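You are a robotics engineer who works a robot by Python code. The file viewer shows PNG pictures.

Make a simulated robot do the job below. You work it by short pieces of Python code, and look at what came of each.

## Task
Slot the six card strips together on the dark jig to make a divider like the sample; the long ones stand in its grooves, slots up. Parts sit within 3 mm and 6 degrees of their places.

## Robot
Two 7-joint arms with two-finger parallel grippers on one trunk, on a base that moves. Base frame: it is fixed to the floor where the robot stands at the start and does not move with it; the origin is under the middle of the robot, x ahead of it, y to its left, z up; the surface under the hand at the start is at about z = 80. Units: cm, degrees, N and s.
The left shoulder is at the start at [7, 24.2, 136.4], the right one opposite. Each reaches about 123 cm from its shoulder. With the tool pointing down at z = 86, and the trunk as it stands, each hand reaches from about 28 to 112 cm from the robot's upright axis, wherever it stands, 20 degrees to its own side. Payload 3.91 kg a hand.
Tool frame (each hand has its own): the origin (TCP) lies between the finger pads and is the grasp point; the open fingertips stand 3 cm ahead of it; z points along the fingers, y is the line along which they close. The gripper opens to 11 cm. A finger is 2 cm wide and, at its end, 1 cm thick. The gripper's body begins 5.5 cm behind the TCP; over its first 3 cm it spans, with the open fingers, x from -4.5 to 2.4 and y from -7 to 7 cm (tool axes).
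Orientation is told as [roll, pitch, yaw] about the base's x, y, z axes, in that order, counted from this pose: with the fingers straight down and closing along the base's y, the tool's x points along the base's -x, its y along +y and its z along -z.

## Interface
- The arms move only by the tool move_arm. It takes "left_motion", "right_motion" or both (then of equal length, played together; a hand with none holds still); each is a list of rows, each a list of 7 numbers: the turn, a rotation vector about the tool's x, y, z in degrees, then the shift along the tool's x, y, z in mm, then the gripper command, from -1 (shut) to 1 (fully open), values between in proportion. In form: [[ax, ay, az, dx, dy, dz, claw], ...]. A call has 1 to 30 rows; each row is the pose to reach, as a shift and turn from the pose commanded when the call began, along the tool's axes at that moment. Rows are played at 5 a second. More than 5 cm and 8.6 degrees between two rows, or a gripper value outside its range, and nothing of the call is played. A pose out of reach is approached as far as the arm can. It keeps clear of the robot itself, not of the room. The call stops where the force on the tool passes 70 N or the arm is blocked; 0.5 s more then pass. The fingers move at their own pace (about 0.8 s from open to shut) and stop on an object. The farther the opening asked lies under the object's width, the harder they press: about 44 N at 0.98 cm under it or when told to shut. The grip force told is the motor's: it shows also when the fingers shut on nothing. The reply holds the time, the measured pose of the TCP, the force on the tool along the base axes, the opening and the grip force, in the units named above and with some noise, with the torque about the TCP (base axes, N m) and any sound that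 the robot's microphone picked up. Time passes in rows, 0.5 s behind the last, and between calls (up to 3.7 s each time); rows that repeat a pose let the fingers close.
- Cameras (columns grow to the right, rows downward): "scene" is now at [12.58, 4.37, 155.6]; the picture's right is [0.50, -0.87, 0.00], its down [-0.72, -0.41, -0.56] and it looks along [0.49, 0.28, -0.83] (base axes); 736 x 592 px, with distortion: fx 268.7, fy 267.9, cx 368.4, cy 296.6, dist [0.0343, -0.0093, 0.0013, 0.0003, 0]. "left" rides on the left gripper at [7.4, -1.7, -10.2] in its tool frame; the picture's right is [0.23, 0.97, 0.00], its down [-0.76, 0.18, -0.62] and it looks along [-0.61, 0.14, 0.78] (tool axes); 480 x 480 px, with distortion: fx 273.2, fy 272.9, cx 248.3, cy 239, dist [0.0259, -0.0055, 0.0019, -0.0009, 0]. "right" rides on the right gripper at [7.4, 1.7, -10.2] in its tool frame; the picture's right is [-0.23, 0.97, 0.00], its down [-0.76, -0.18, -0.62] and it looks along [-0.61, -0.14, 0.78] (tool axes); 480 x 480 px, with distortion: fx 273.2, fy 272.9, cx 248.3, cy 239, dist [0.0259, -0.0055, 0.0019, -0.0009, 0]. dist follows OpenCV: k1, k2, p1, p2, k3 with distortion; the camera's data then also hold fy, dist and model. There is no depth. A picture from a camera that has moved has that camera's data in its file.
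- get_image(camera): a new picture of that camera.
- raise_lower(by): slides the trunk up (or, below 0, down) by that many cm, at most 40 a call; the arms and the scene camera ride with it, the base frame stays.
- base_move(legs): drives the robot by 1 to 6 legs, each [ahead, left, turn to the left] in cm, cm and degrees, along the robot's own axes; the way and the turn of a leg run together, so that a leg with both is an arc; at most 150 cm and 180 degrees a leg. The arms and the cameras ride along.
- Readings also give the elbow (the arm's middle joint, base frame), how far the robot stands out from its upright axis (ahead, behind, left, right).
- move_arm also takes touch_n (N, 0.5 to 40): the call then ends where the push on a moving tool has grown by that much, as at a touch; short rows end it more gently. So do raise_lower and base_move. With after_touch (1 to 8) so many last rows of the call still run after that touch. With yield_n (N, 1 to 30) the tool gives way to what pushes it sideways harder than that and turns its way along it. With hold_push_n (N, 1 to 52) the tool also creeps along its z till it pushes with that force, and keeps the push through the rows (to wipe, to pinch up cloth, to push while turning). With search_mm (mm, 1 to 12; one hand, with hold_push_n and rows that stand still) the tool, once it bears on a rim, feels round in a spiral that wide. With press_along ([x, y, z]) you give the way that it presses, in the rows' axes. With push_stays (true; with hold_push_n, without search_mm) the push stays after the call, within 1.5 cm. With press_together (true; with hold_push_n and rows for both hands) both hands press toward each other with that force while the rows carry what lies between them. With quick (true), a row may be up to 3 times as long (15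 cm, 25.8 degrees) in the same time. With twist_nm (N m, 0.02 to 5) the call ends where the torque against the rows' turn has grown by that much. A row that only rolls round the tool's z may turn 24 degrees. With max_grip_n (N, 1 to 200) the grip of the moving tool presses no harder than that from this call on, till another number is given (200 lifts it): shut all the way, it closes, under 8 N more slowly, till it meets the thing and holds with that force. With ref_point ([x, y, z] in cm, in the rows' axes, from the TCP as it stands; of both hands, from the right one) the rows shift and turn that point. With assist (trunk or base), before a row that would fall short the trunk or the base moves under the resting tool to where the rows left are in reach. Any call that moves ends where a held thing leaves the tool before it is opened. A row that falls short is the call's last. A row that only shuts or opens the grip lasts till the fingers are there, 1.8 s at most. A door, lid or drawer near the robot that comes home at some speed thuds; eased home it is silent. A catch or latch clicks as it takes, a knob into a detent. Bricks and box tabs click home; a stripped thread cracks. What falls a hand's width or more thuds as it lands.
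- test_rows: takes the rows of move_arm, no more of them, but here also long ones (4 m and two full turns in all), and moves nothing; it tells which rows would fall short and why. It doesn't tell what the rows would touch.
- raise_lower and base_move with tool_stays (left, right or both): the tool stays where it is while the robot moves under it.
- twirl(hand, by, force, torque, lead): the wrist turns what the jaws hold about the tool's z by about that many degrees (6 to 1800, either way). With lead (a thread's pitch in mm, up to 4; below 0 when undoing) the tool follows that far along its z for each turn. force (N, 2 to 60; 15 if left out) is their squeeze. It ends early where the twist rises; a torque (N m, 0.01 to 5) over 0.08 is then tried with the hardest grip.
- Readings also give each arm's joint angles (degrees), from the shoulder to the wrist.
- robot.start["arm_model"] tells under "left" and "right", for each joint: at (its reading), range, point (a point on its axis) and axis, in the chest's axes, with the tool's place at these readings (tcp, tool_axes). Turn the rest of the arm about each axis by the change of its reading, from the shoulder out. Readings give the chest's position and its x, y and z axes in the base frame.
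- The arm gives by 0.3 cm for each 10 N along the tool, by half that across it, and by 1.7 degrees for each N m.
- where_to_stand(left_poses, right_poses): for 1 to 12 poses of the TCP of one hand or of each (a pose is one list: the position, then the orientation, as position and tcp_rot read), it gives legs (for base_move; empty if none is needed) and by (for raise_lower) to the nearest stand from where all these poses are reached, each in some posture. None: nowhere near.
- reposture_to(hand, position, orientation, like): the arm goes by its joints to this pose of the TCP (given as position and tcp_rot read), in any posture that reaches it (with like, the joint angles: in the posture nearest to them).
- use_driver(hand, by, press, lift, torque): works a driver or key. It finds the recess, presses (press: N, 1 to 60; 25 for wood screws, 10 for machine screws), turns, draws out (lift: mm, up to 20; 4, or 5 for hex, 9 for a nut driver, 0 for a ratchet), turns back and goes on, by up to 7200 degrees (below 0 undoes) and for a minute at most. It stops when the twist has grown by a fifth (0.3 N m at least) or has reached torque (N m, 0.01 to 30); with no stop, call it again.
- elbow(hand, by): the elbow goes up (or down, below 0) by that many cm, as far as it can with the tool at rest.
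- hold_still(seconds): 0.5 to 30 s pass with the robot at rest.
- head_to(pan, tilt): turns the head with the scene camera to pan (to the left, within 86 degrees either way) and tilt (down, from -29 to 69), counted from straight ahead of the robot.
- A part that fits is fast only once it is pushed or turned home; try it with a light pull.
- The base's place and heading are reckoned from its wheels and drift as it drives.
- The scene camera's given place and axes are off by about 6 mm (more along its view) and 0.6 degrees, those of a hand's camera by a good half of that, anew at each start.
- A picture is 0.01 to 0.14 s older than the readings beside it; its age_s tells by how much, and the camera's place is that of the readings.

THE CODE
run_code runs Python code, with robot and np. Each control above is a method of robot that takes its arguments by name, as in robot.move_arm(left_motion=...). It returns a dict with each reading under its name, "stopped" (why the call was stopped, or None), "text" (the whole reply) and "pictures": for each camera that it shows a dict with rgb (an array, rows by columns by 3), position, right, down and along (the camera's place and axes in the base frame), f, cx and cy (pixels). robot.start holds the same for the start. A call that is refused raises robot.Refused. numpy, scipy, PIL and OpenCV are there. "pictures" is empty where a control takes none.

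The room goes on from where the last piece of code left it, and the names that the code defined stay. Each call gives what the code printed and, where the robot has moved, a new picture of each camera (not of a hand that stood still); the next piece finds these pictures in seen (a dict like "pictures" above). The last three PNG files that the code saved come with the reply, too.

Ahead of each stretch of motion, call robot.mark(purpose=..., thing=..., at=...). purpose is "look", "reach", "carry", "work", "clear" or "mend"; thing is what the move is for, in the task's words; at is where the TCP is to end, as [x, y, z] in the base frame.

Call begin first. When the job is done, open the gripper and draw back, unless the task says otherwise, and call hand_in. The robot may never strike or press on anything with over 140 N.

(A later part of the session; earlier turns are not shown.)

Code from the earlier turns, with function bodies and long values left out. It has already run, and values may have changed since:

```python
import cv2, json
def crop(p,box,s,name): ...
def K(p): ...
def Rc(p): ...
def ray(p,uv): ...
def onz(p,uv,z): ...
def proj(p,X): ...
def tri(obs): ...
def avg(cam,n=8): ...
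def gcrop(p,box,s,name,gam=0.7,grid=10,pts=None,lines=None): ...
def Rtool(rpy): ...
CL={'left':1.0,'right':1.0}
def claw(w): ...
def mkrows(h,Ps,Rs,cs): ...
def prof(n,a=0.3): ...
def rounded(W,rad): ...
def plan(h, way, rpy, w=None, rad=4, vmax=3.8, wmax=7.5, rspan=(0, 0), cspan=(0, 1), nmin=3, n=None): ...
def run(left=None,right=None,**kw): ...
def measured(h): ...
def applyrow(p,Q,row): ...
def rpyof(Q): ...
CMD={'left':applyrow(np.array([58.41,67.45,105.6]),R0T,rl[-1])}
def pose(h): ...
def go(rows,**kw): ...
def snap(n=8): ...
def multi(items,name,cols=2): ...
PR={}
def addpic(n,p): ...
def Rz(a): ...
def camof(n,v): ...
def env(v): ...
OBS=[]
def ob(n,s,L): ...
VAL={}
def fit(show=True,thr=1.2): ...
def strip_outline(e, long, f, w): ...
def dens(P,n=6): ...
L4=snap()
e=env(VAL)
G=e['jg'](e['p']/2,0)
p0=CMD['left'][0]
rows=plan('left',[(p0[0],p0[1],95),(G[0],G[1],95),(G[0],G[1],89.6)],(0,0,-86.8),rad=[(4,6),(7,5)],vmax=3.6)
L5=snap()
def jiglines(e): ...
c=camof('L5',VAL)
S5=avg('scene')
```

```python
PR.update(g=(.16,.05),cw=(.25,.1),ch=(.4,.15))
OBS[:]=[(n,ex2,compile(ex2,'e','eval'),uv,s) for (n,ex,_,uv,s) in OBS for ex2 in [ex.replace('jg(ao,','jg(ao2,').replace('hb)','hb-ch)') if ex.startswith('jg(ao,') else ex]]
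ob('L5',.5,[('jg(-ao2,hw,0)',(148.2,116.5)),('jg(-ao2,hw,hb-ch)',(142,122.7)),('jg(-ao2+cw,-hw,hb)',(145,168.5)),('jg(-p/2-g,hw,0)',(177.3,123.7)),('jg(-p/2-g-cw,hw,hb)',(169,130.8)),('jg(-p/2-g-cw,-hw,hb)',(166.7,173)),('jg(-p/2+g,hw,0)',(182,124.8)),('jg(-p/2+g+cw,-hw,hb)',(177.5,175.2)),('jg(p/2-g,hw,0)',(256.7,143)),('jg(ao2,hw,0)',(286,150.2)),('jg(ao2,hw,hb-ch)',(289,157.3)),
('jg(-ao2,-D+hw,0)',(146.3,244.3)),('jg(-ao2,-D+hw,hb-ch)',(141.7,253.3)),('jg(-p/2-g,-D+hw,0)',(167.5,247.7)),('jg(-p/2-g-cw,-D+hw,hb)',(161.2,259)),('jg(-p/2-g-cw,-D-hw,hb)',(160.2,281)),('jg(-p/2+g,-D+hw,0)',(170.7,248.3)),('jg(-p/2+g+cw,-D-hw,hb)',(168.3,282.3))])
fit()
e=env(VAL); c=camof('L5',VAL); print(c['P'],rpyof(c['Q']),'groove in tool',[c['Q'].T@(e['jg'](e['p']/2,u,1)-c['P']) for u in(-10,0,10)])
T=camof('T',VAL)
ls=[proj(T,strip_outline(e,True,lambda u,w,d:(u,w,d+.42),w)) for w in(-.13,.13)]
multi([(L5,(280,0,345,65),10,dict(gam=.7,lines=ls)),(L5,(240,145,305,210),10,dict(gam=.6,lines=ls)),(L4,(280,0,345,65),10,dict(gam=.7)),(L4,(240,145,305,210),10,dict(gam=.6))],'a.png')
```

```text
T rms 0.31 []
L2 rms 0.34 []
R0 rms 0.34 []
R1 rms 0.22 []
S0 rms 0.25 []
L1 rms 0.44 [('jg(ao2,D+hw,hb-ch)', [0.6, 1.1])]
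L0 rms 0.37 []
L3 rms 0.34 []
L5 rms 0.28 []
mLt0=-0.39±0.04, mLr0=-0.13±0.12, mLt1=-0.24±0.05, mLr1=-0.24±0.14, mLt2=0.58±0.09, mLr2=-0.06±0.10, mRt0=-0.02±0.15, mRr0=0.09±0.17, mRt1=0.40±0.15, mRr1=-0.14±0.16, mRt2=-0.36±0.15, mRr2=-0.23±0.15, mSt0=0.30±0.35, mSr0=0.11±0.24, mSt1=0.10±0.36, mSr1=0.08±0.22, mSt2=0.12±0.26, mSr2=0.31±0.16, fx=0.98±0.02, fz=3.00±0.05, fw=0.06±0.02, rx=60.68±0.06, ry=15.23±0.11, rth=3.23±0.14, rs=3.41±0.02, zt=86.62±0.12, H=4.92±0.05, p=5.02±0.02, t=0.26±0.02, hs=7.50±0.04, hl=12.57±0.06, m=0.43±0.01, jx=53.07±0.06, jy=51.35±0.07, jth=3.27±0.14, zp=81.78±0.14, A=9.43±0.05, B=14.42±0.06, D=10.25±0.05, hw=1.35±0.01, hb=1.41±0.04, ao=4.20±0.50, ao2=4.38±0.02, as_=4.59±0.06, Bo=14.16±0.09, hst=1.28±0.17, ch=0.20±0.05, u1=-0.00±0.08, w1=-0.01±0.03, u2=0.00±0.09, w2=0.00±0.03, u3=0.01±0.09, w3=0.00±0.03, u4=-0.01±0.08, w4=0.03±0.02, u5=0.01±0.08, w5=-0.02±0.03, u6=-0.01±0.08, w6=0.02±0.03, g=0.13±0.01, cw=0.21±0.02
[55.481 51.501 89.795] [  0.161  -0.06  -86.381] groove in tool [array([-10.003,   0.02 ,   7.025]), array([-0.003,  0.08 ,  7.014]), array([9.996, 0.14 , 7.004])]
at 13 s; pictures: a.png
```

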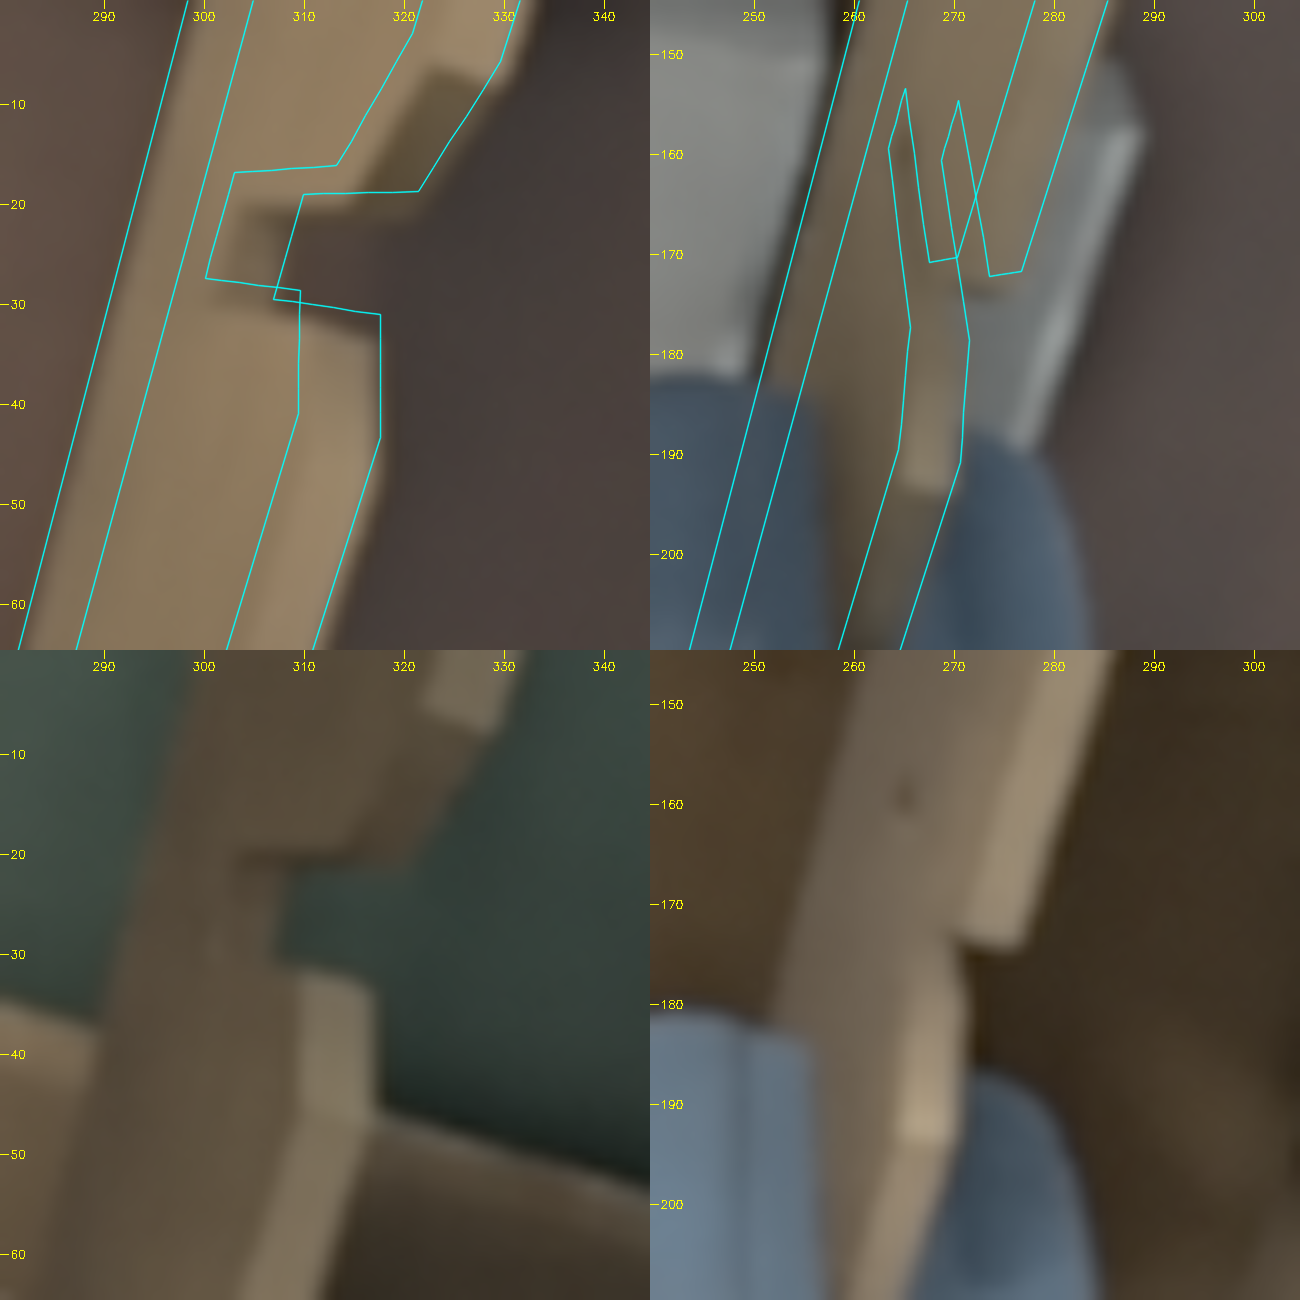

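```python
p0=CMD['left'][0]
rows=plan('left',[p0+(.075,.10,-.8),p0+(.075,.10,-2.75)],(-0.1,0,-87.14),rad=.3,n=9,rspan=(0,1.9))
robot.mark(purpose='carry',thing='long card strip',at=[55.56,51.6,87.1])
go(rows,touch_n=8); L6=snap(); addpic('L6',L6); S6=avg('scene')
c=camof('L6',VAL)
gcrop(L6,(80,0,400,320),4,'a.png',grid=20,gam=.6,lines=[proj(c,l) for l in jiglines({**e,'ao':4.2})])
gcrop(S6,(255,235,365,320),12,'c.png')
```

```text
t: 15.3
left_position: [55.42, 51.65, 87.27]
left_tcp_rot: [0.0, -0.1, -86.9]
left_contact_force: [-0.9, -0.4, 2.9]
left_ft_torque: [-0.18, -0.02, -0.01]
left_gripper_width: 0.1
left_grip_force: 44.5
left_joint angles: [19.5, 76.6, -45.9, 114.7, 66.5, -72.5, -51.2]
left_elbow: [14.59, 76.08, 123.07]
left joints allow a turn about the tool's z of: [120.0, -260.0]
chest position: [1.06, 0.24, 136.26]
cmd [55.715 51.659 86.85 ] [ -0.1    0.   -87.14]
tcp by cam [55.509 51.565 87.073]
at 15 s; pictures: scene, left, a.png, c.png
```

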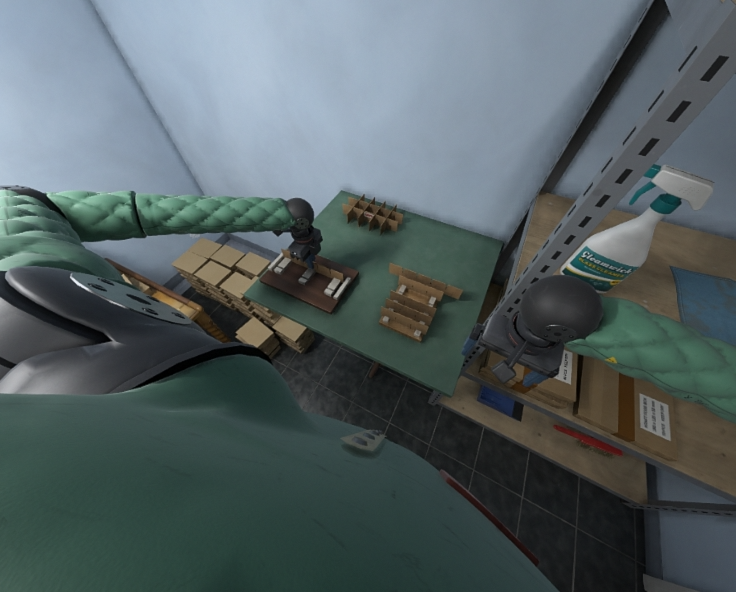

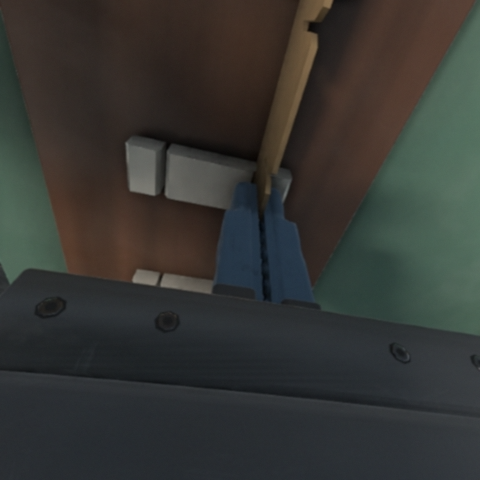

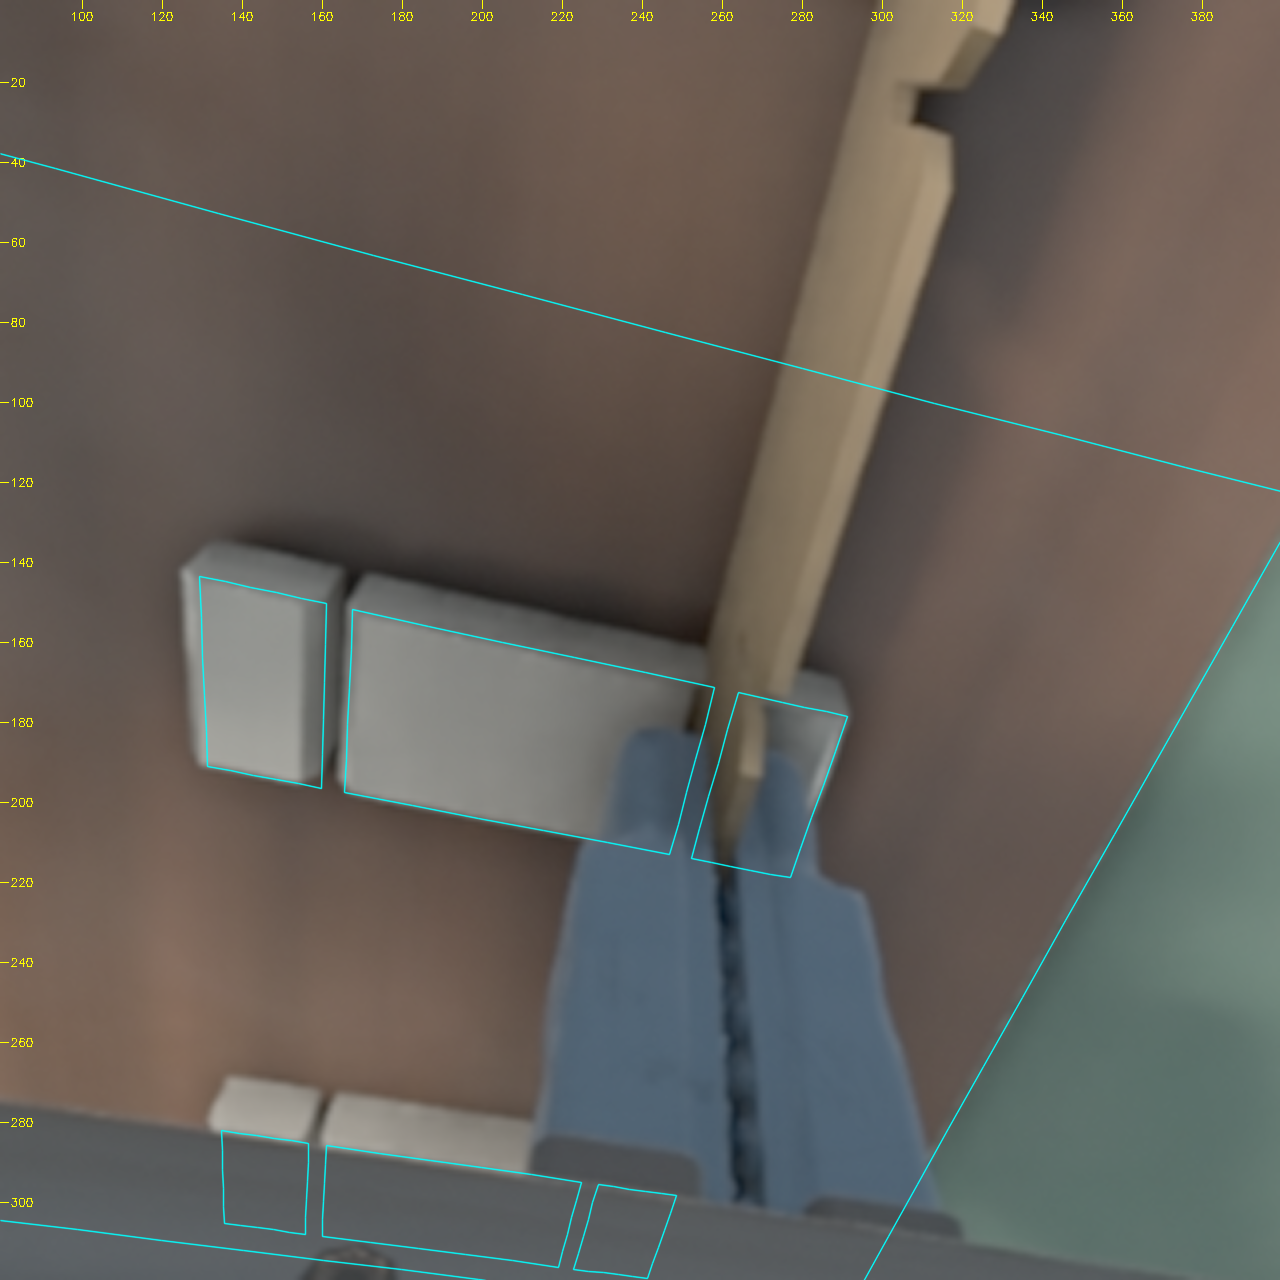

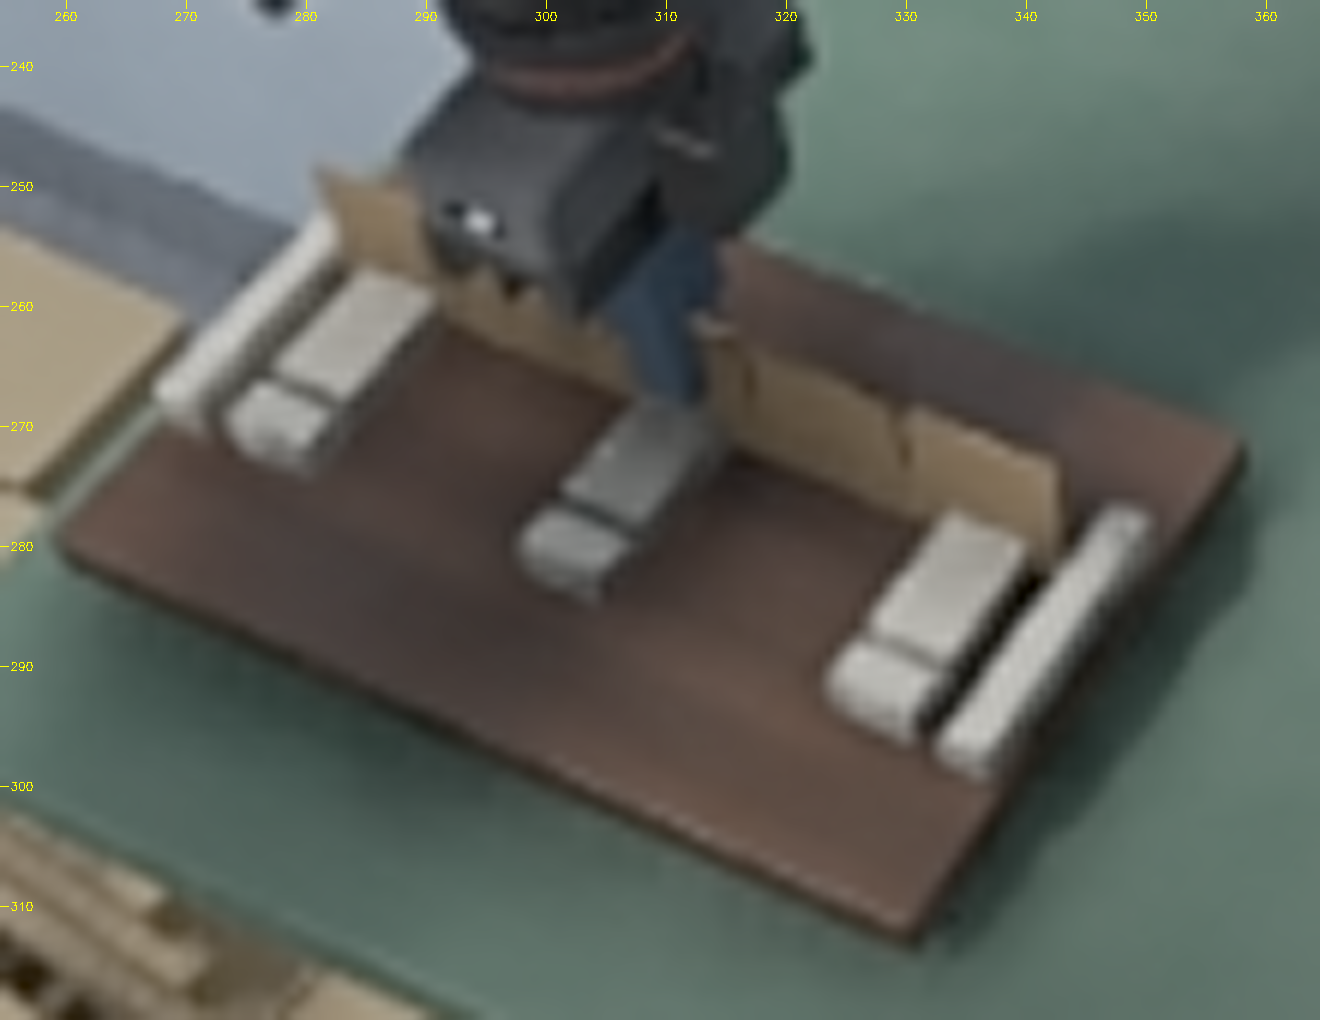

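```python
p0=CMD['left'][0]
robot.mark(purpose='work',thing='long card strip',at=[55.5,51.6,87.1])
go(plan('left',[p0+(0,0,-.2)],None,n=2)); L7=snap(); addpic('L7',L7)
def track(A,B,pts,guess=None,win=15):
    a=cv2.cvtColor(A['rgb'],cv2.COLOR_RGB2GRAY);b=cv2.cvtColor(B['rgb'],cv2.COLOR_RGB2GRAY)
    p=np.array(pts,np.float32).reshape(-1,1,2); g=p.copy() if guess is None else np.array(guess,np.float32).reshape(-1,1,2)
    q,st,er=cv2.calcOpticalFlowPyrLK(a,b,p,g,winSize=(win,win),maxLevel=1,flags=cv2.OPTFLOW_USE_INITIAL_FLOW); return q.reshape(-1,2)
pp=np.array([(125,142),(165,142),(155,195),(130,191),(292,178),(137,269),(317,33),(320,22)])
print(track(L6,L7,pp)-pp)
gcrop(L7,(115,120,305,225),7,'a.png',gam=.6)
```

```text
t: 15.9
left_position: [55.41, 51.65, 87.26]
left_tcp_rot: [0.1, -0.1, -86.8]
left_contact_force: [1.3, 1.3, 7.8]
left_ft_torque: [-0.11, -0.09, -0.03]
left_gripper_width: 0.1
left_grip_force: 44.3
left_joint angles: [19.4, 76.6, -45.9, 114.6, 66.5, -72.4, -51.2]
left_elbow: [14.59, 76.08, 123.07]
left joints allow a turn about the tool's z of: [120.0, -260.0]
chest position: [0.91, 0.24, 136.38]
cmd [55.715 51.659 86.65 ] [ -0.1    0.   -87.14]
tcp by cam [55.519 51.57  87.066]
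[[-0.147  0.383]
 [-0.267  0.108]
 [-0.266  0.082]
 [-0.317  0.031]
 [-0.086  0.286]
 [-0.073  0.226]
 [ 0.048  0.049]
 [ 0.186 -0.138]]
at 16 s; pictures: scene, a.png
```

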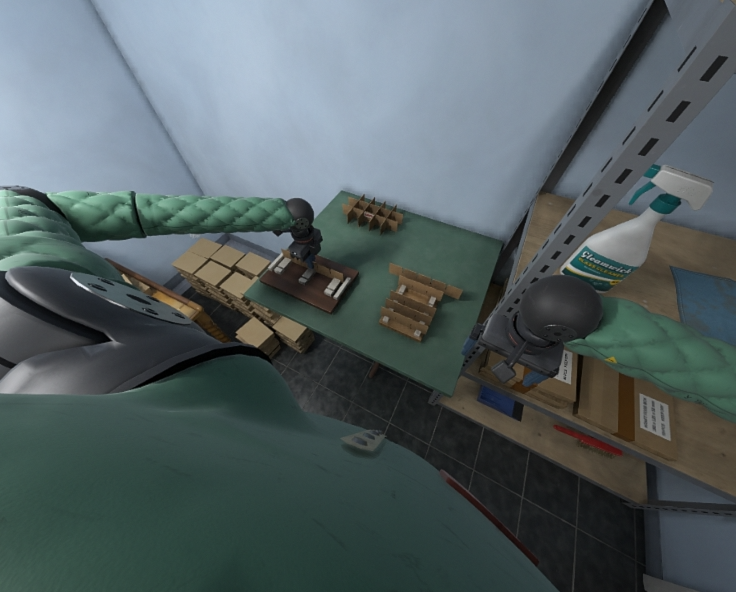

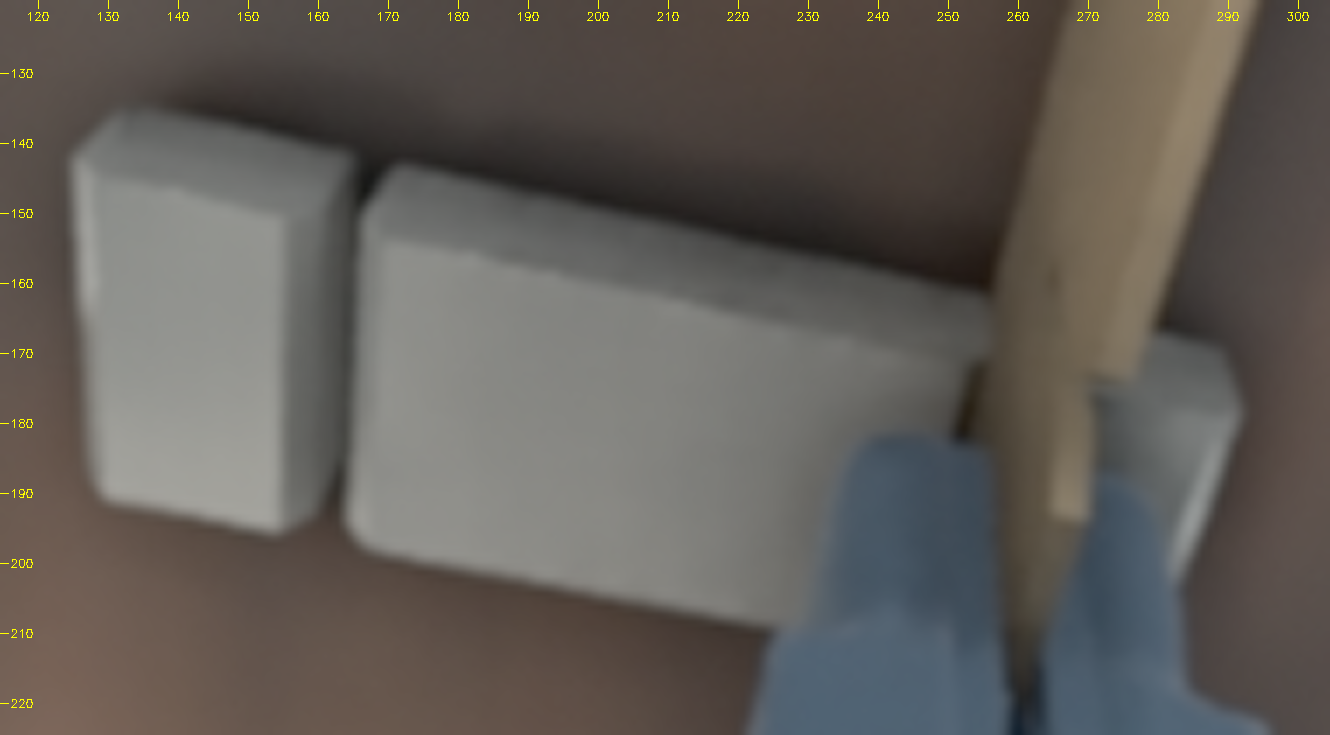

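```python
ob('L7',.5,[('jg(-ao2,hw,0)',(132.7,134)),('jg(-ao2,hw,hb-ch)',(124.7,141.7)),('jg(-ao2+cw,-hw,hb)',(129.7,191.3)),('jg(-p/2-g,hw,0)',(165.7,141.5)),('jg(-p/2-g-cw,hw,hb)',(155.3,150.7)),('jg(-p/2-g-cw,-hw,hb)',(154.8,196.2)),('jg(-p/2+g,hw,0)',(171,142.5)),('jg(-p/2+g+cw,-hw,hb)',(167,198.5)),('jg(ao2,hw,0)',(289.3,168.8)),('jg(ao2,hw,hb-ch)',(292.3,177.5))])
fit(False); e=env(VAL); c=camof('L7',VAL); gt=c['Q'].T@(e['jg'](e['p']/2,0,0)-c['P']); print('groove floor in tool',gt)
_prof0=prof
def prof(n,a=.3):
    t=np.arange(1,n+1)/n
    return .7*(10*t**3-15*t**4+6*t**5)+.3*_prof0(n)
def hold(w,n=2,dz=0):
    p,Q=pose('left'); return mkrows('left',[p+(0,0,dz*(i+1)/n) for i in range(n)],[Q]*n,[claw(w)]*n)
def release_and_go(target,rpy,w=2.4,zt=94.5,**kw):
    pre=hold(w,3,.4); c0=CL['left']; CL['left']=claw(w); p,Q=CMD['left']
    CMD['left']=(p+(0,0,.4),Q)
    rows=plan('left',[(p[0],p[1],zt),(target[0],target[1],zt),target],rpy,rad=[(4,5),(6,3.5)],vmax=4.4,wmax=8.2,rspan=(3.5,6),**kw)
    CMD['left']=(p,Q); CL['left']=c0
    for r_ in rows: r_[3:6]=[float(a+b) for a,b in zip(r_[3:6],pre[-1][3:6])]
    return pre+rows
if abs(gt[0]+.1)<.12:
    rows=release_and_go((69.33,15.62,86.8),(-.1,-.2,-87.1))
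    t=robot.test_rows(left_motion=rows)['text']; print(len(rows),t)
    robot.mark(purpose='reach',thing='second long card strip',at=[69.25,15.7,87.0])
    go(rows); L8=snap(); addpic('L8',L8); S8=avg('scene')
    c=camof('L8',VAL); print(c['P'],rpyof(c['Q']),'strip6 in tool',c['Q'].T@(e['rk'](6,0)-c['P']))
    T=camof('T',VAL); ls=[proj(T,strip_outline(e,True,lambda u,w,d:(u,w,d+.42),w)) for w in(-.13,.13)]
    multi([(L8,(280,0,345,65),10,dict(gam=.7,lines=ls)),(L8,(240,145,305,210),10,dict(gam=.6,lines=ls)),(L8,(215,235,280,300),10,dict(gam=.7,lines=ls)),(S8,(255,235,363,320),6,dict(gam=.7))],'a.png')
```

```text
T rms 0.32 []
L2 rms 0.34 []
R0 rms 0.34 []
R1 rms 0.22 []
S0 rms 0.24 []
L1 rms 0.45 [('jg(ao2,D+hw,hb-ch)', [0.5, 1.1])]
L0 rms 0.39 []
L3 rms 0.34 []
L5 rms 0.28 []
L7 rms 0.18 []
groove floor in tool [-0.137  0.012  5.369]
23 every row is in reach
t: 21.6
left_position: [69.12, 15.63, 86.98]
left_tcp_rot: [0.1, -0.1, -86.8]
left_contact_force: [0.0, 0.2, -0.5]
left_ft_torque: [0.02, 0.04, 0.01]
left_gripper_width: 2.43
left_grip_force: 0.0
left_joint angles: [38.5, 37.0, -56.0, 106.1, 51.4, -97.2, -32.9]
left_elbow: [36.72, 54.21, 102.4]
left joints allow a turn about the tool's z of: [150.0, -230.0]
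chest position: [1.1, 0.12, 136.33]
cmd [69.33 15.62 86.8 ] [ -0.1  -0.2 -87.1]
tcp by cam [69.289 15.65  86.976]
[69.191 15.635 86.978] [  0.059  -0.113 -86.847] strip6 in tool [0.072 0.021 0.357]
at 22 s; pictures: scene, left, a.png
```

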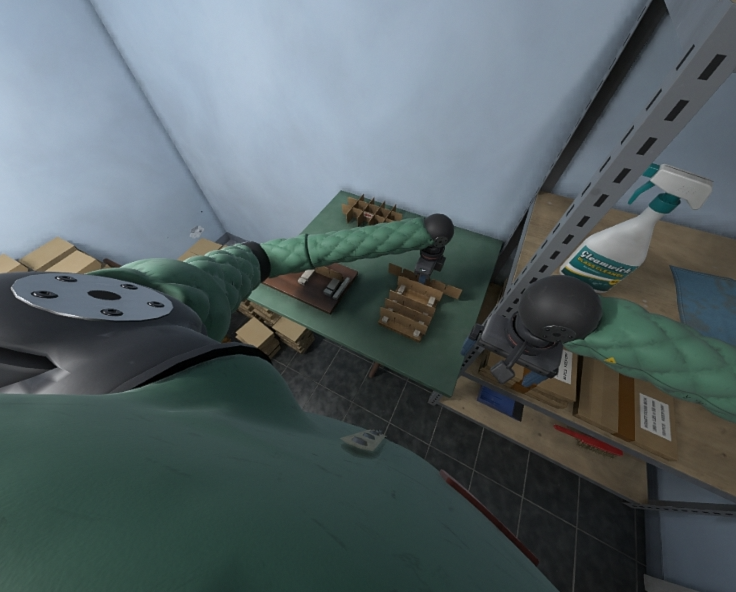

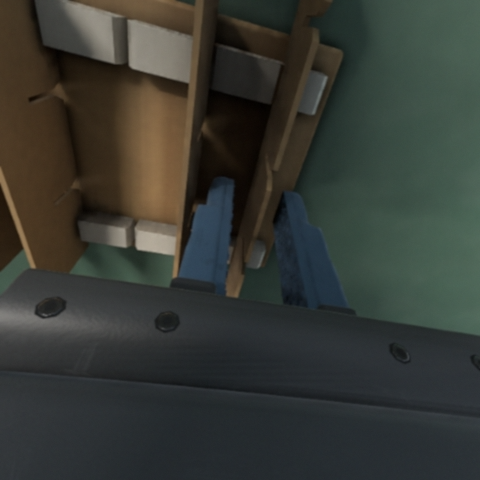

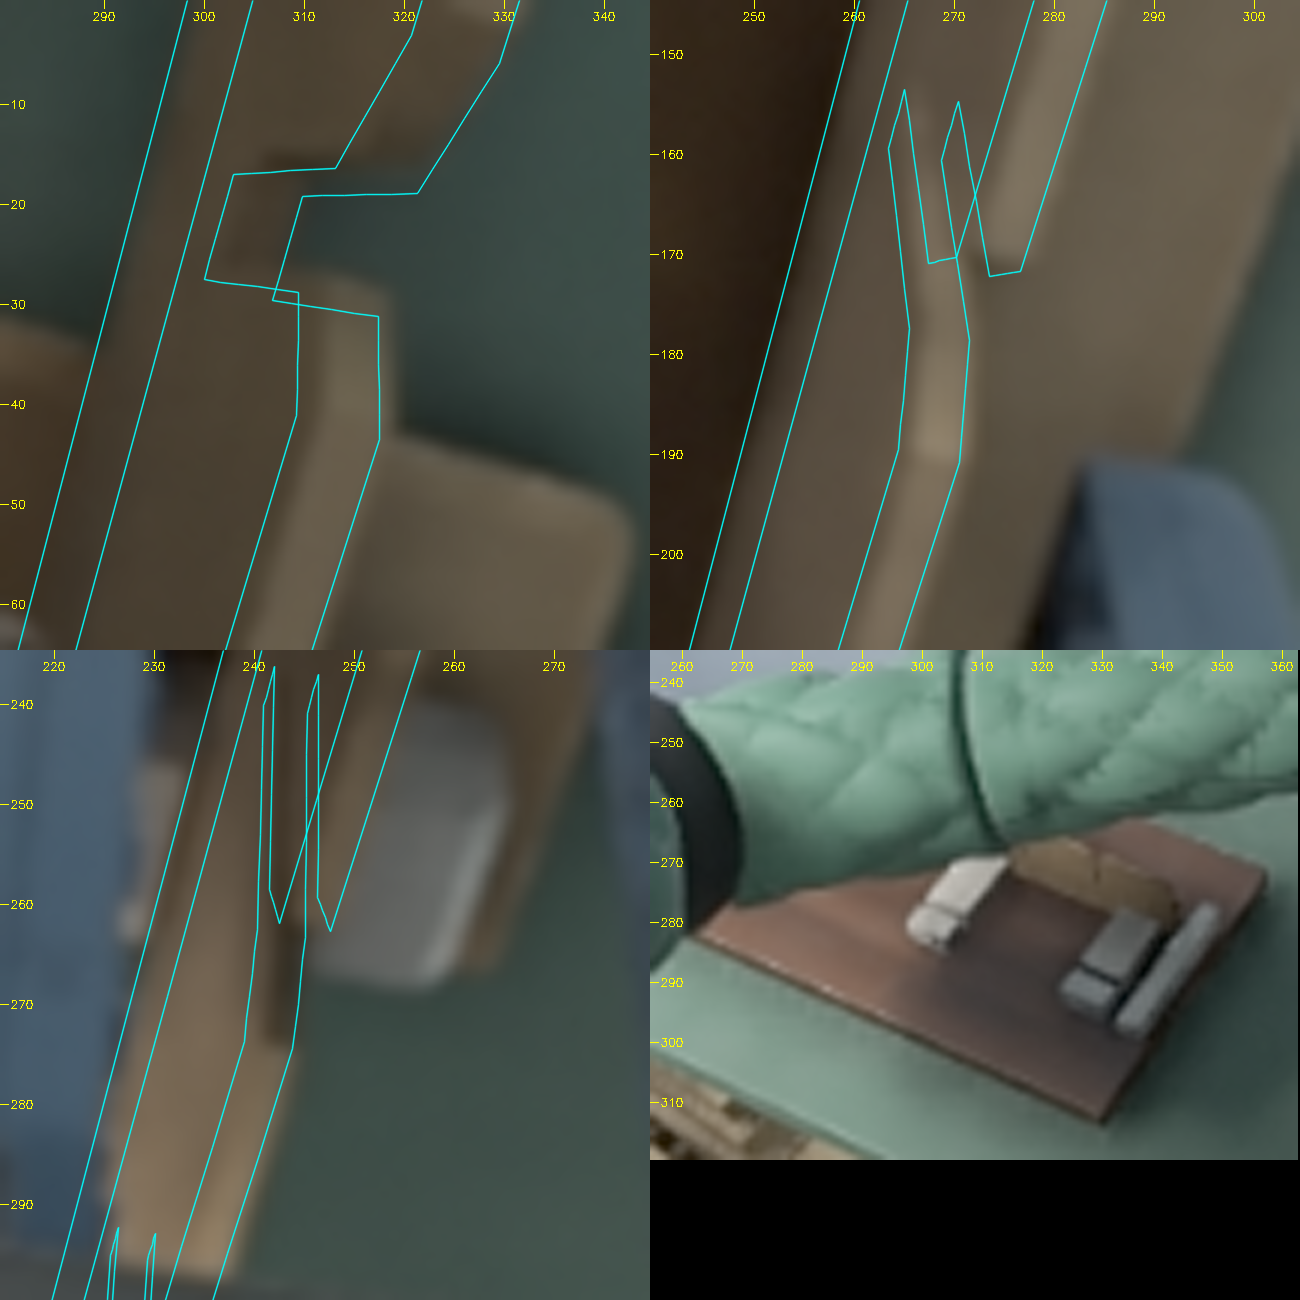

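```python
robot.mark(purpose='reach',thing='second long card strip',at=[69.25,15.7,87.0])
r=go(hold(0,2))
if r['left_grip_force']>30 and np.linalg.norm(r['left_contact_force'])<5:
    p0=CMD['left'][0]
    rows=plan('left',[(p0[0],p0[1],95.5),(50.71,51.21,95.5),(50.71,51.21,89.6)],(-.1,0,-87.14),rad=[(3,4),(7,3)],vmax=4.2)
    print(len(rows),robot.test_rows(left_motion=rows)['text'])
    robot.mark(purpose='carry',thing='second long card strip',at=[50.55,51.15,87.1])
    go(rows); L9=snap(); addpic('L9',L9); c=camof('L9',VAL)
    gcrop(L9,(120,0,440,320),4,'a.png',grid=20,gam=.6,lines=[proj(c,l) for l in jiglines(e)]+ls+[proj(c,strip_outline(e,True,lambda u,w,d:e['jg'](e['p']/2+w,u,e['H']-d),-.13))])
    gcrop(L9,(220,0,450,230),6,'b.png',gam=.6)
```

```text
t: 22.6
left_position: [69.03, 15.66, 87.14]
left_tcp_rot: [0.0, -0.1, -86.9]
left_contact_force: [-0.4, -0.1, 0.0]
left_mean force: [0.13, 0.13, -0.13]
left_ft_torque: [0.0, 0.0, -0.04]
left_gripper_width: 0.12
left_grip_force: 44.2
left_joint angles: [38.5, 37.0, -56.0, 106.1, 51.5, -97.3, -32.9]
left_elbow: [36.5, 54.22, 102.73]
left joints allow a turn about the tool's z of: [150.0, -230.0]
chest position: [1.1, 0.13, 136.33]
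cmd [69.33 15.62 86.8 ] [ -0.1  -0.2 -87.1]
21 every row is in reach
t: 27.7
left_position: [50.44, 51.23, 89.88]
left_tcp_rot: [0.0, -0.2, -86.9]
left_contact_force: [-0.6, -0.3, 0.0]
left_ft_torque: [0.02, -0.02, 0.05]
left_gripper_width: 0.12
left_grip_force: 44.7
left_joint angles: [15.5, 83.3, -45.0, 121.7, 67.6, -68.8, -47.6]
left_elbow: [12.1, 78.0, 128.37]
left joints allow a turn about the tool's z of: [120.0, -220.0]
chest position: [0.9, 0.33, 136.31]
cmd [50.71 51.21 89.6 ] [ -0.1    0.   -87.14]
tcp by cam [50.58  51.227 89.756]
at 28 s; pictures: scene, left, a.png, b.png
```

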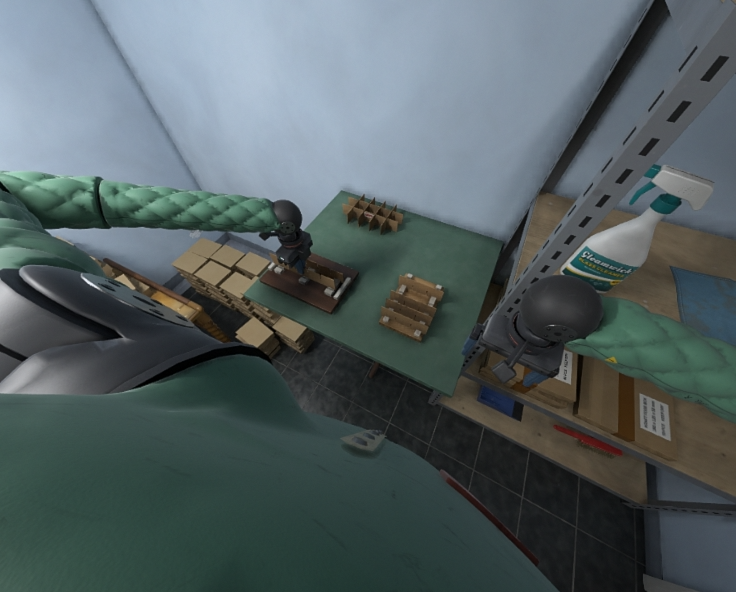

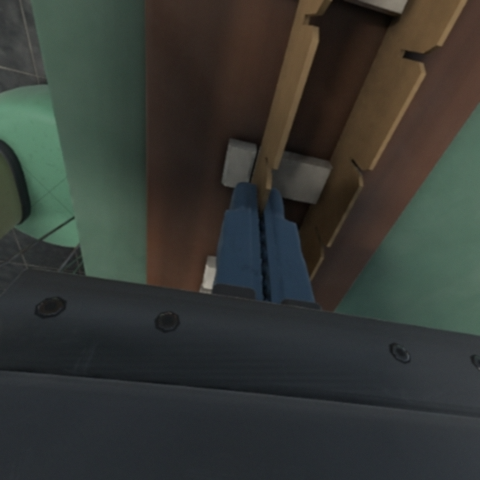

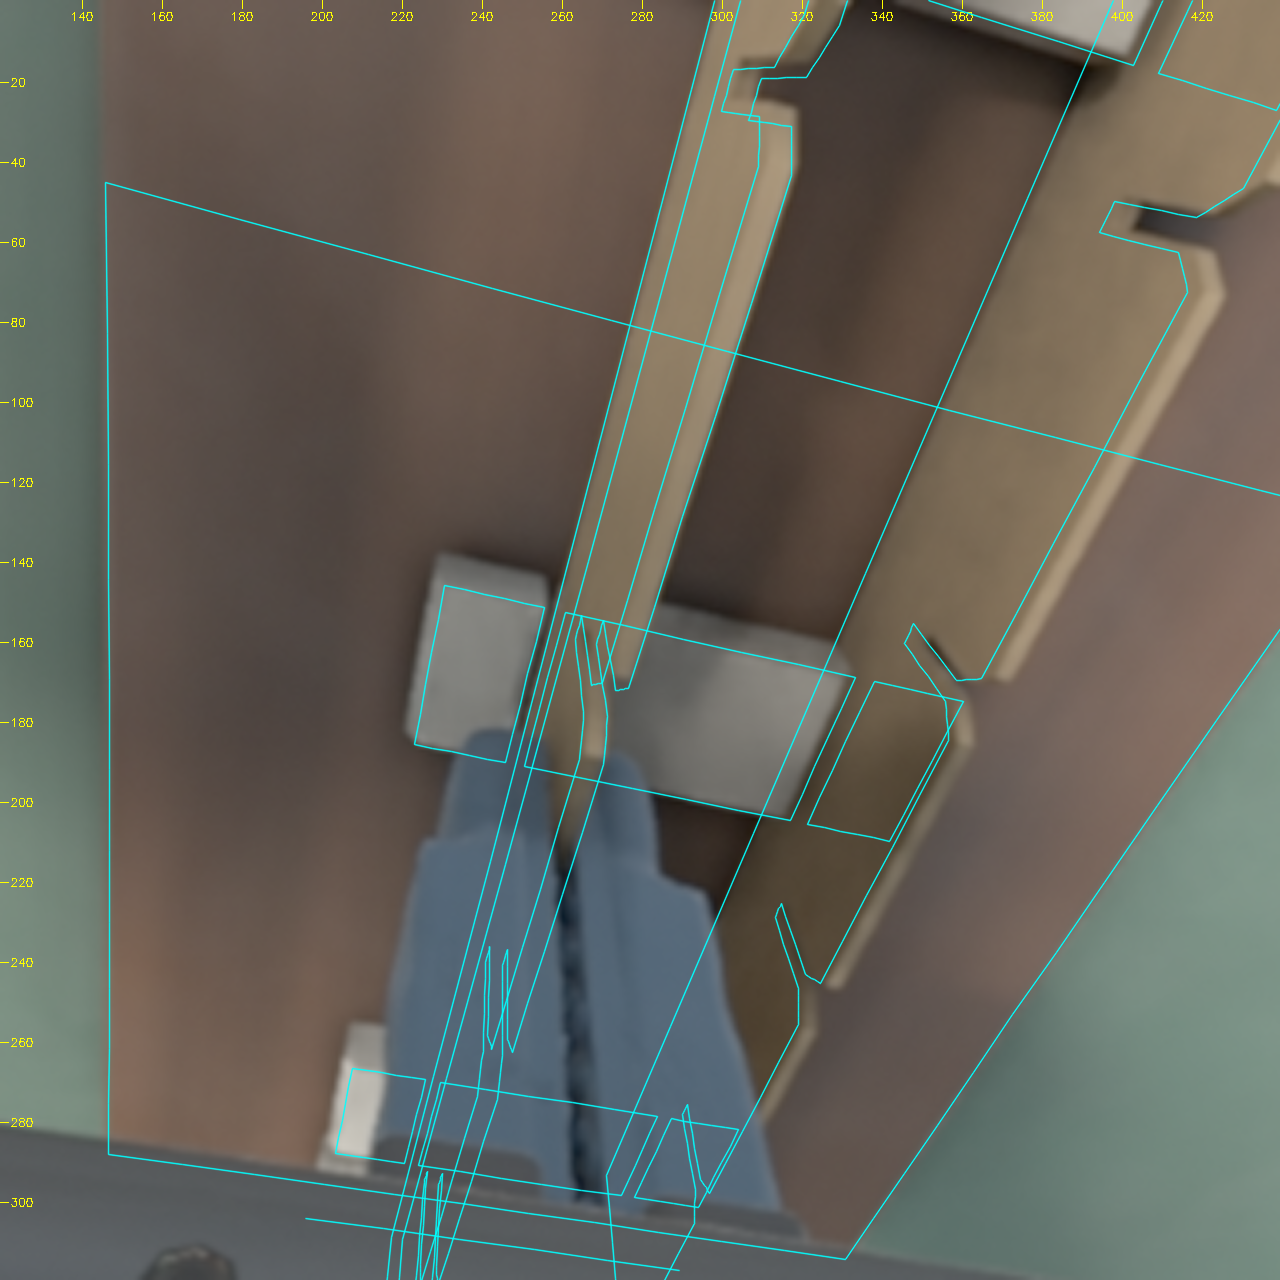

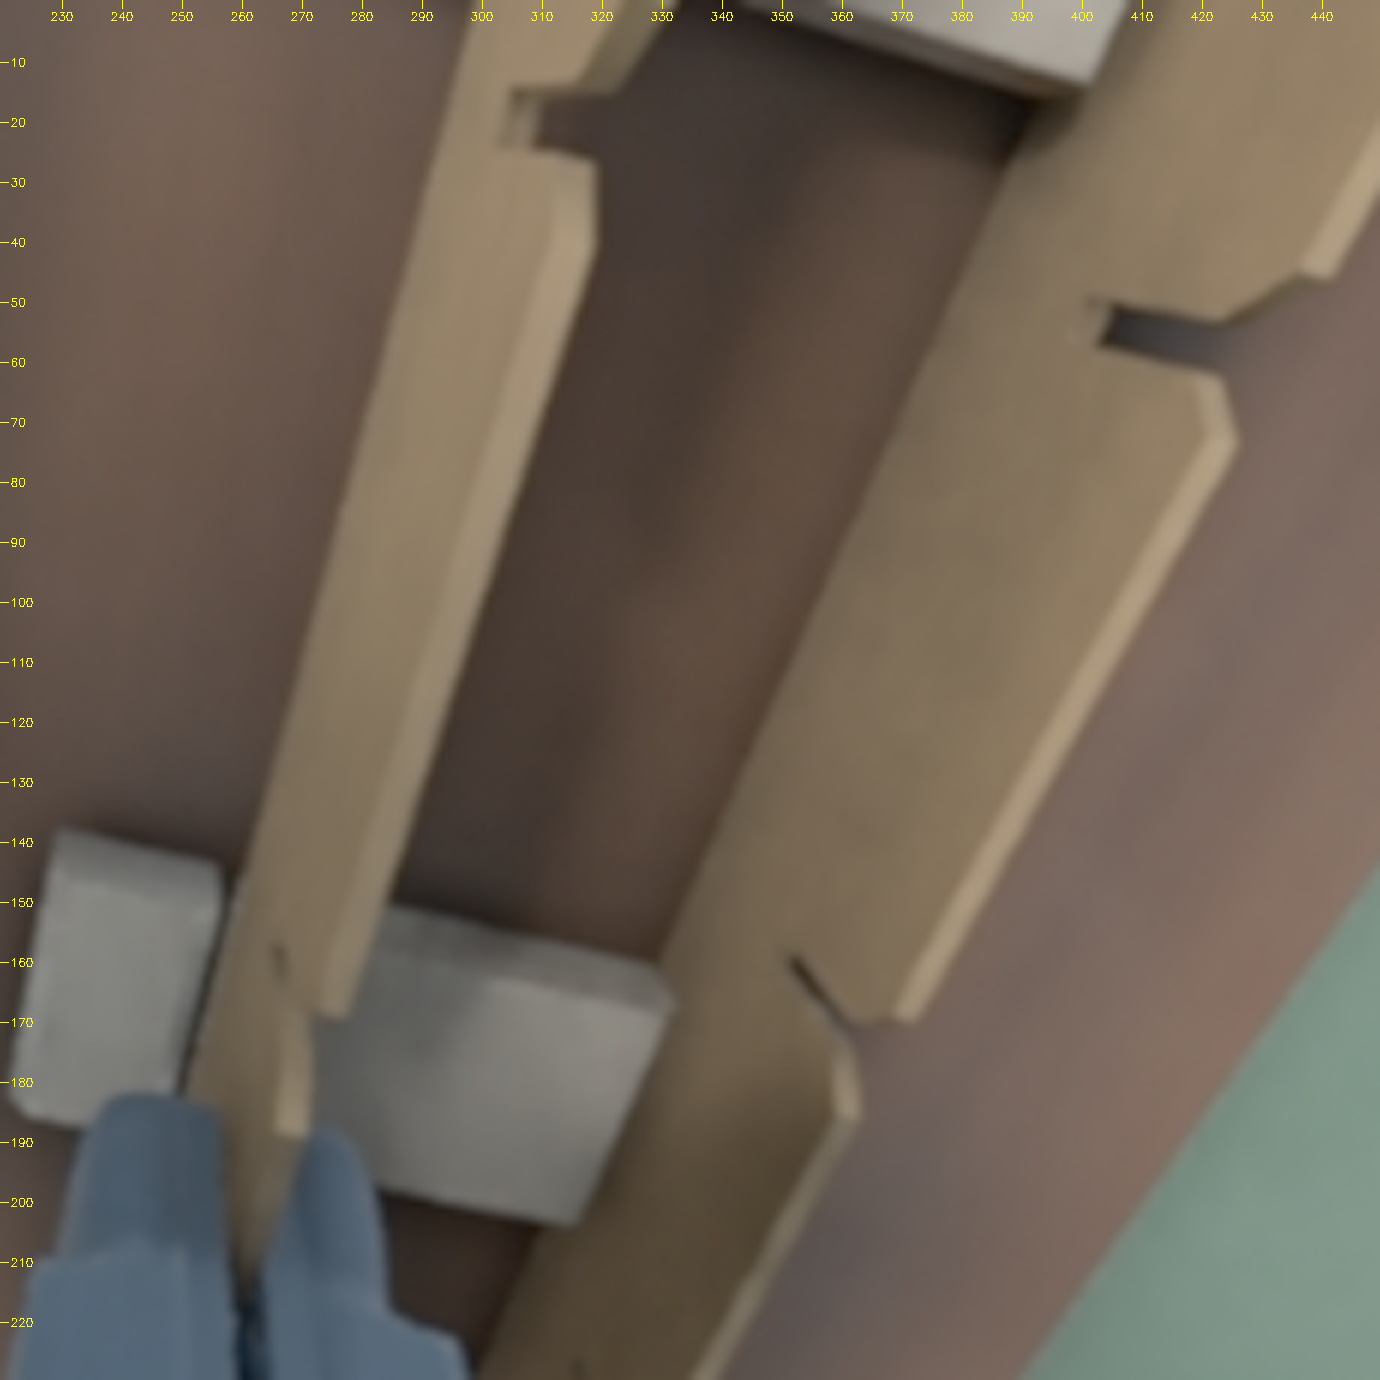

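```python
PR.update(uF=(0,.2),wF=(0,.3),uN=(0,.2),wN=(0,.3),h1x=(0,.3),h1z=(.4,.2),h2x=(0,.3),h2z=(.4,.2),sl=(.14,.05),cd=(.6,.2))
ob('L9',.5,[('jg(-ao2,hw,0)',(229,137.3)),('jg(-p/2-g,hw,0)',(256.5,143)),('jg(-ao2,-hw,hb-ch)',(220.7,183)),('jg(-ao2+cw,-hw,hb)',(224,186)),('jg(p/2-g,hw,0)',(329,160.3)),('jg(p/2-g-cw,-hw,hb)',(315,204.2)),('jg(p/2-g,D-hw,hb-ch)',(401.3,14)),('jg(-ao2,-D+hw,0)',(207,255)),
 ('jg(p/2+wF,uF+1.5*p+m,H)',(438.9,45.3)),('jg(p/2+wF,uF+1.5*p-m,H)',(423.6,72.7)),('jg(p/2+wF,uF+.5*p+m,H)',(370.2,169.8)),('jg(p/2+wF,uF+.5*p-m,H)',(361.2,185.8)),('jg(p/2+wF,uF-.5*p+m,H)',(328,246.8)),
 ('jg(p/2+wF*.5+t/2,uF+1.5*p+sl,H/2)',(405.5,50.3)),('jg(p/2+wF*.5+t/2,uF+1.5*p-sl,H/2)',(402,57.6)),('jg(p/2+wF*.88+t/2,uF+1.5*p+sl,H-cd)',(426.5,53.6)),('jg(p/2+wF*.88+t/2,uF+1.5*p-sl,H-cd)',(422.8,62.3))])
ob('T',.5,[('(h2x+.5*p+m,0,h2z)',(274.4,169.2)),('(h2x+.5*p-m,0,h2z)',(268.3,189)),('(h2x+1.5*p-sl,t/2,h2z+cd)',(319.2,26.5)),('(h2x+1.5*p+sl,t/2,h2z+cd)',(322.5,15.5)),('(h2x+1.5*p-m,t/2,h2z)',(319.1,40)),
 ('(h1x+.5*p+m,0,h1z)',(273.3,174)),('(h1x+.5*p-m,0,h1z)',(267.3,193.5)),('(h1x+1.5*p-sl,t/2,h1z+cd)',(317.6,33.3)),('(h1x+1.5*p+sl,t/2,h1z+cd)',(320.8,22)),('(h1x+1.5*p+m,0,h1z)',(326.6,7.3)),('(h1x+1.5*p-m,t/2,h1z)',(317.7,46.7))])
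fit(); e=env(VAL); c=camof('L9',VAL); print(c['P'],rpyof(c['Q']),'groove in tool',[c['Q'].T@(e['jg'](-e['p']/2,u,0)-c['P']) for u in(-10,0,10)])
```

```text
T rms 0.25 []
L2 rms 0.36 []
R0 rms 0.35 []
R1 rms 0.2 []
S0 rms 0.24 []
L1 rms 0.46 [('jg(ao2,D+hw,hb-ch)', [0.4, 1.1])]
L0 rms 0.41 []
L3 rms 0.31 []
L5 rms 0.29 []
L7 rms 0.18 []
L9 rms 0.37 []
mLt0=-0.40±0.02, mLr0=-0.12±0.10, mLt1=-0.25±0.04, mLr1=-0.31±0.10, mLt2=0.58±0.07, mLr2=-0.01±0.09, mRt0=-0.02±0.14, mRr0=0.08±0.17, mRt1=0.43±0.15, mRr1=-0.12±0.15, mRt2=-0.39±0.14, mRr2=-0.16±0.13, mSt0=0.31±0.35, mSr0=0.11±0.24, mSt1=0.10±0.36, mSr1=0.09±0.22, mSt2=0.06±0.24, mSr2=0.32±0.15, fx=0.98±0.01, fz=3.01±0.05, fw=0.07±0.02, rx=60.68±0.06, ry=15.23±0.11, rth=3.31±0.12, rs=3.41±0.01, zt=86.62±0.10, H=4.99±0.04, p=5.02±0.02, t=0.25±0.01, hs=7.51±0.03, hl=12.59±0.05, m=0.44±0.00, jx=53.04±0.04, jy=51.36±0.05, jth=3.38±0.10, zp=81.84±0.10, A=9.42±0.04, B=14.39±0.06, D=10.25±0.04, hw=1.34±0.01, hb=1.41±0.03, ao=4.20±0.50, ao2=4.38±0.02, as_=4.59±0.05, Bo=14.14±0.09, hst=1.26±0.17, ch=0.25±0.03, u1=-0.01±0.08, w1=-0.01±0.03, u2=0.01±0.09, w2=0.00±0.03, u3=0.01±0.09, w3=-0.00±0.04, u4=-0.01±0.08, w4=0.02±0.02, u5=0.01±0.08, w5=-0.03±0.03, u6=-0.01±0.08, w6=0.01±0.03, g=0.14±0.01, cw=0.20±0.01, uF=0.03±0.03, wF=0.04±0.03, uN=0.00±0.20, wN=0.00±0.30, h1x=-0.06±0.04, h1z=0.27±0.07, h2x=0.10±0.04, h2z=0.36±0.07, sl=0.14±0.00, cd=0.65±0.03
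[50.519 51.204 89.757] [  0.006  -0.129 -86.932] groove in tool [array([-9.977,  0.068,  7.942]), array([0.022, 0.014, 7.92 ]), array([10.022, -0.04 ,  7.897])]
at 28 s; pictures: none, as the robot has not moved
```

```python
p0=CMD['left'][0]
rows=plan('left',[p0+(0,-.05,-.8),p0+(0,-.05,-2.85)],(-0.1,0,-86.9),rad=.3,n=10,rspan=(0,1.9))
robot.mark(purpose='carry',thing='second long card strip',at=[50.52,51.15,87.15])
go(rows,touch_n=12); L10=snap(); addpic('L10',L10); S10=avg('scene')
gcrop(L10,(200,0,480,280),5,'a.png',gam=.6)
gcrop(S10,(255,235,365,320),12,'c.png')
```

```text
t: 29.9
left_position: [50.53, 51.17, 87.25]
left_tcp_rot: [0.2, 0.0, -86.8]
left_contact_force: [0.6, 1.0, 5.5]
left_ft_torque: [0.07, -0.06, 0.04]
left_gripper_width: 0.12
left_grip_force: 43.8
left_joint angles: [14.6, 81.5, -45.9, 120.1, 65.4, -67.8, -47.5]
left_elbow: [12.32, 77.34, 126.64]
left joints allow a turn about the tool's z of: [120.0, -220.0]
chest position: [0.86, 0.29, 136.32]
cmd [50.71 51.16 86.75] [ -0.1   0.  -86.9]
tcp by cam [50.546 51.108 87.206]
at 30 s; pictures: scene, left, a.png, c.png
```

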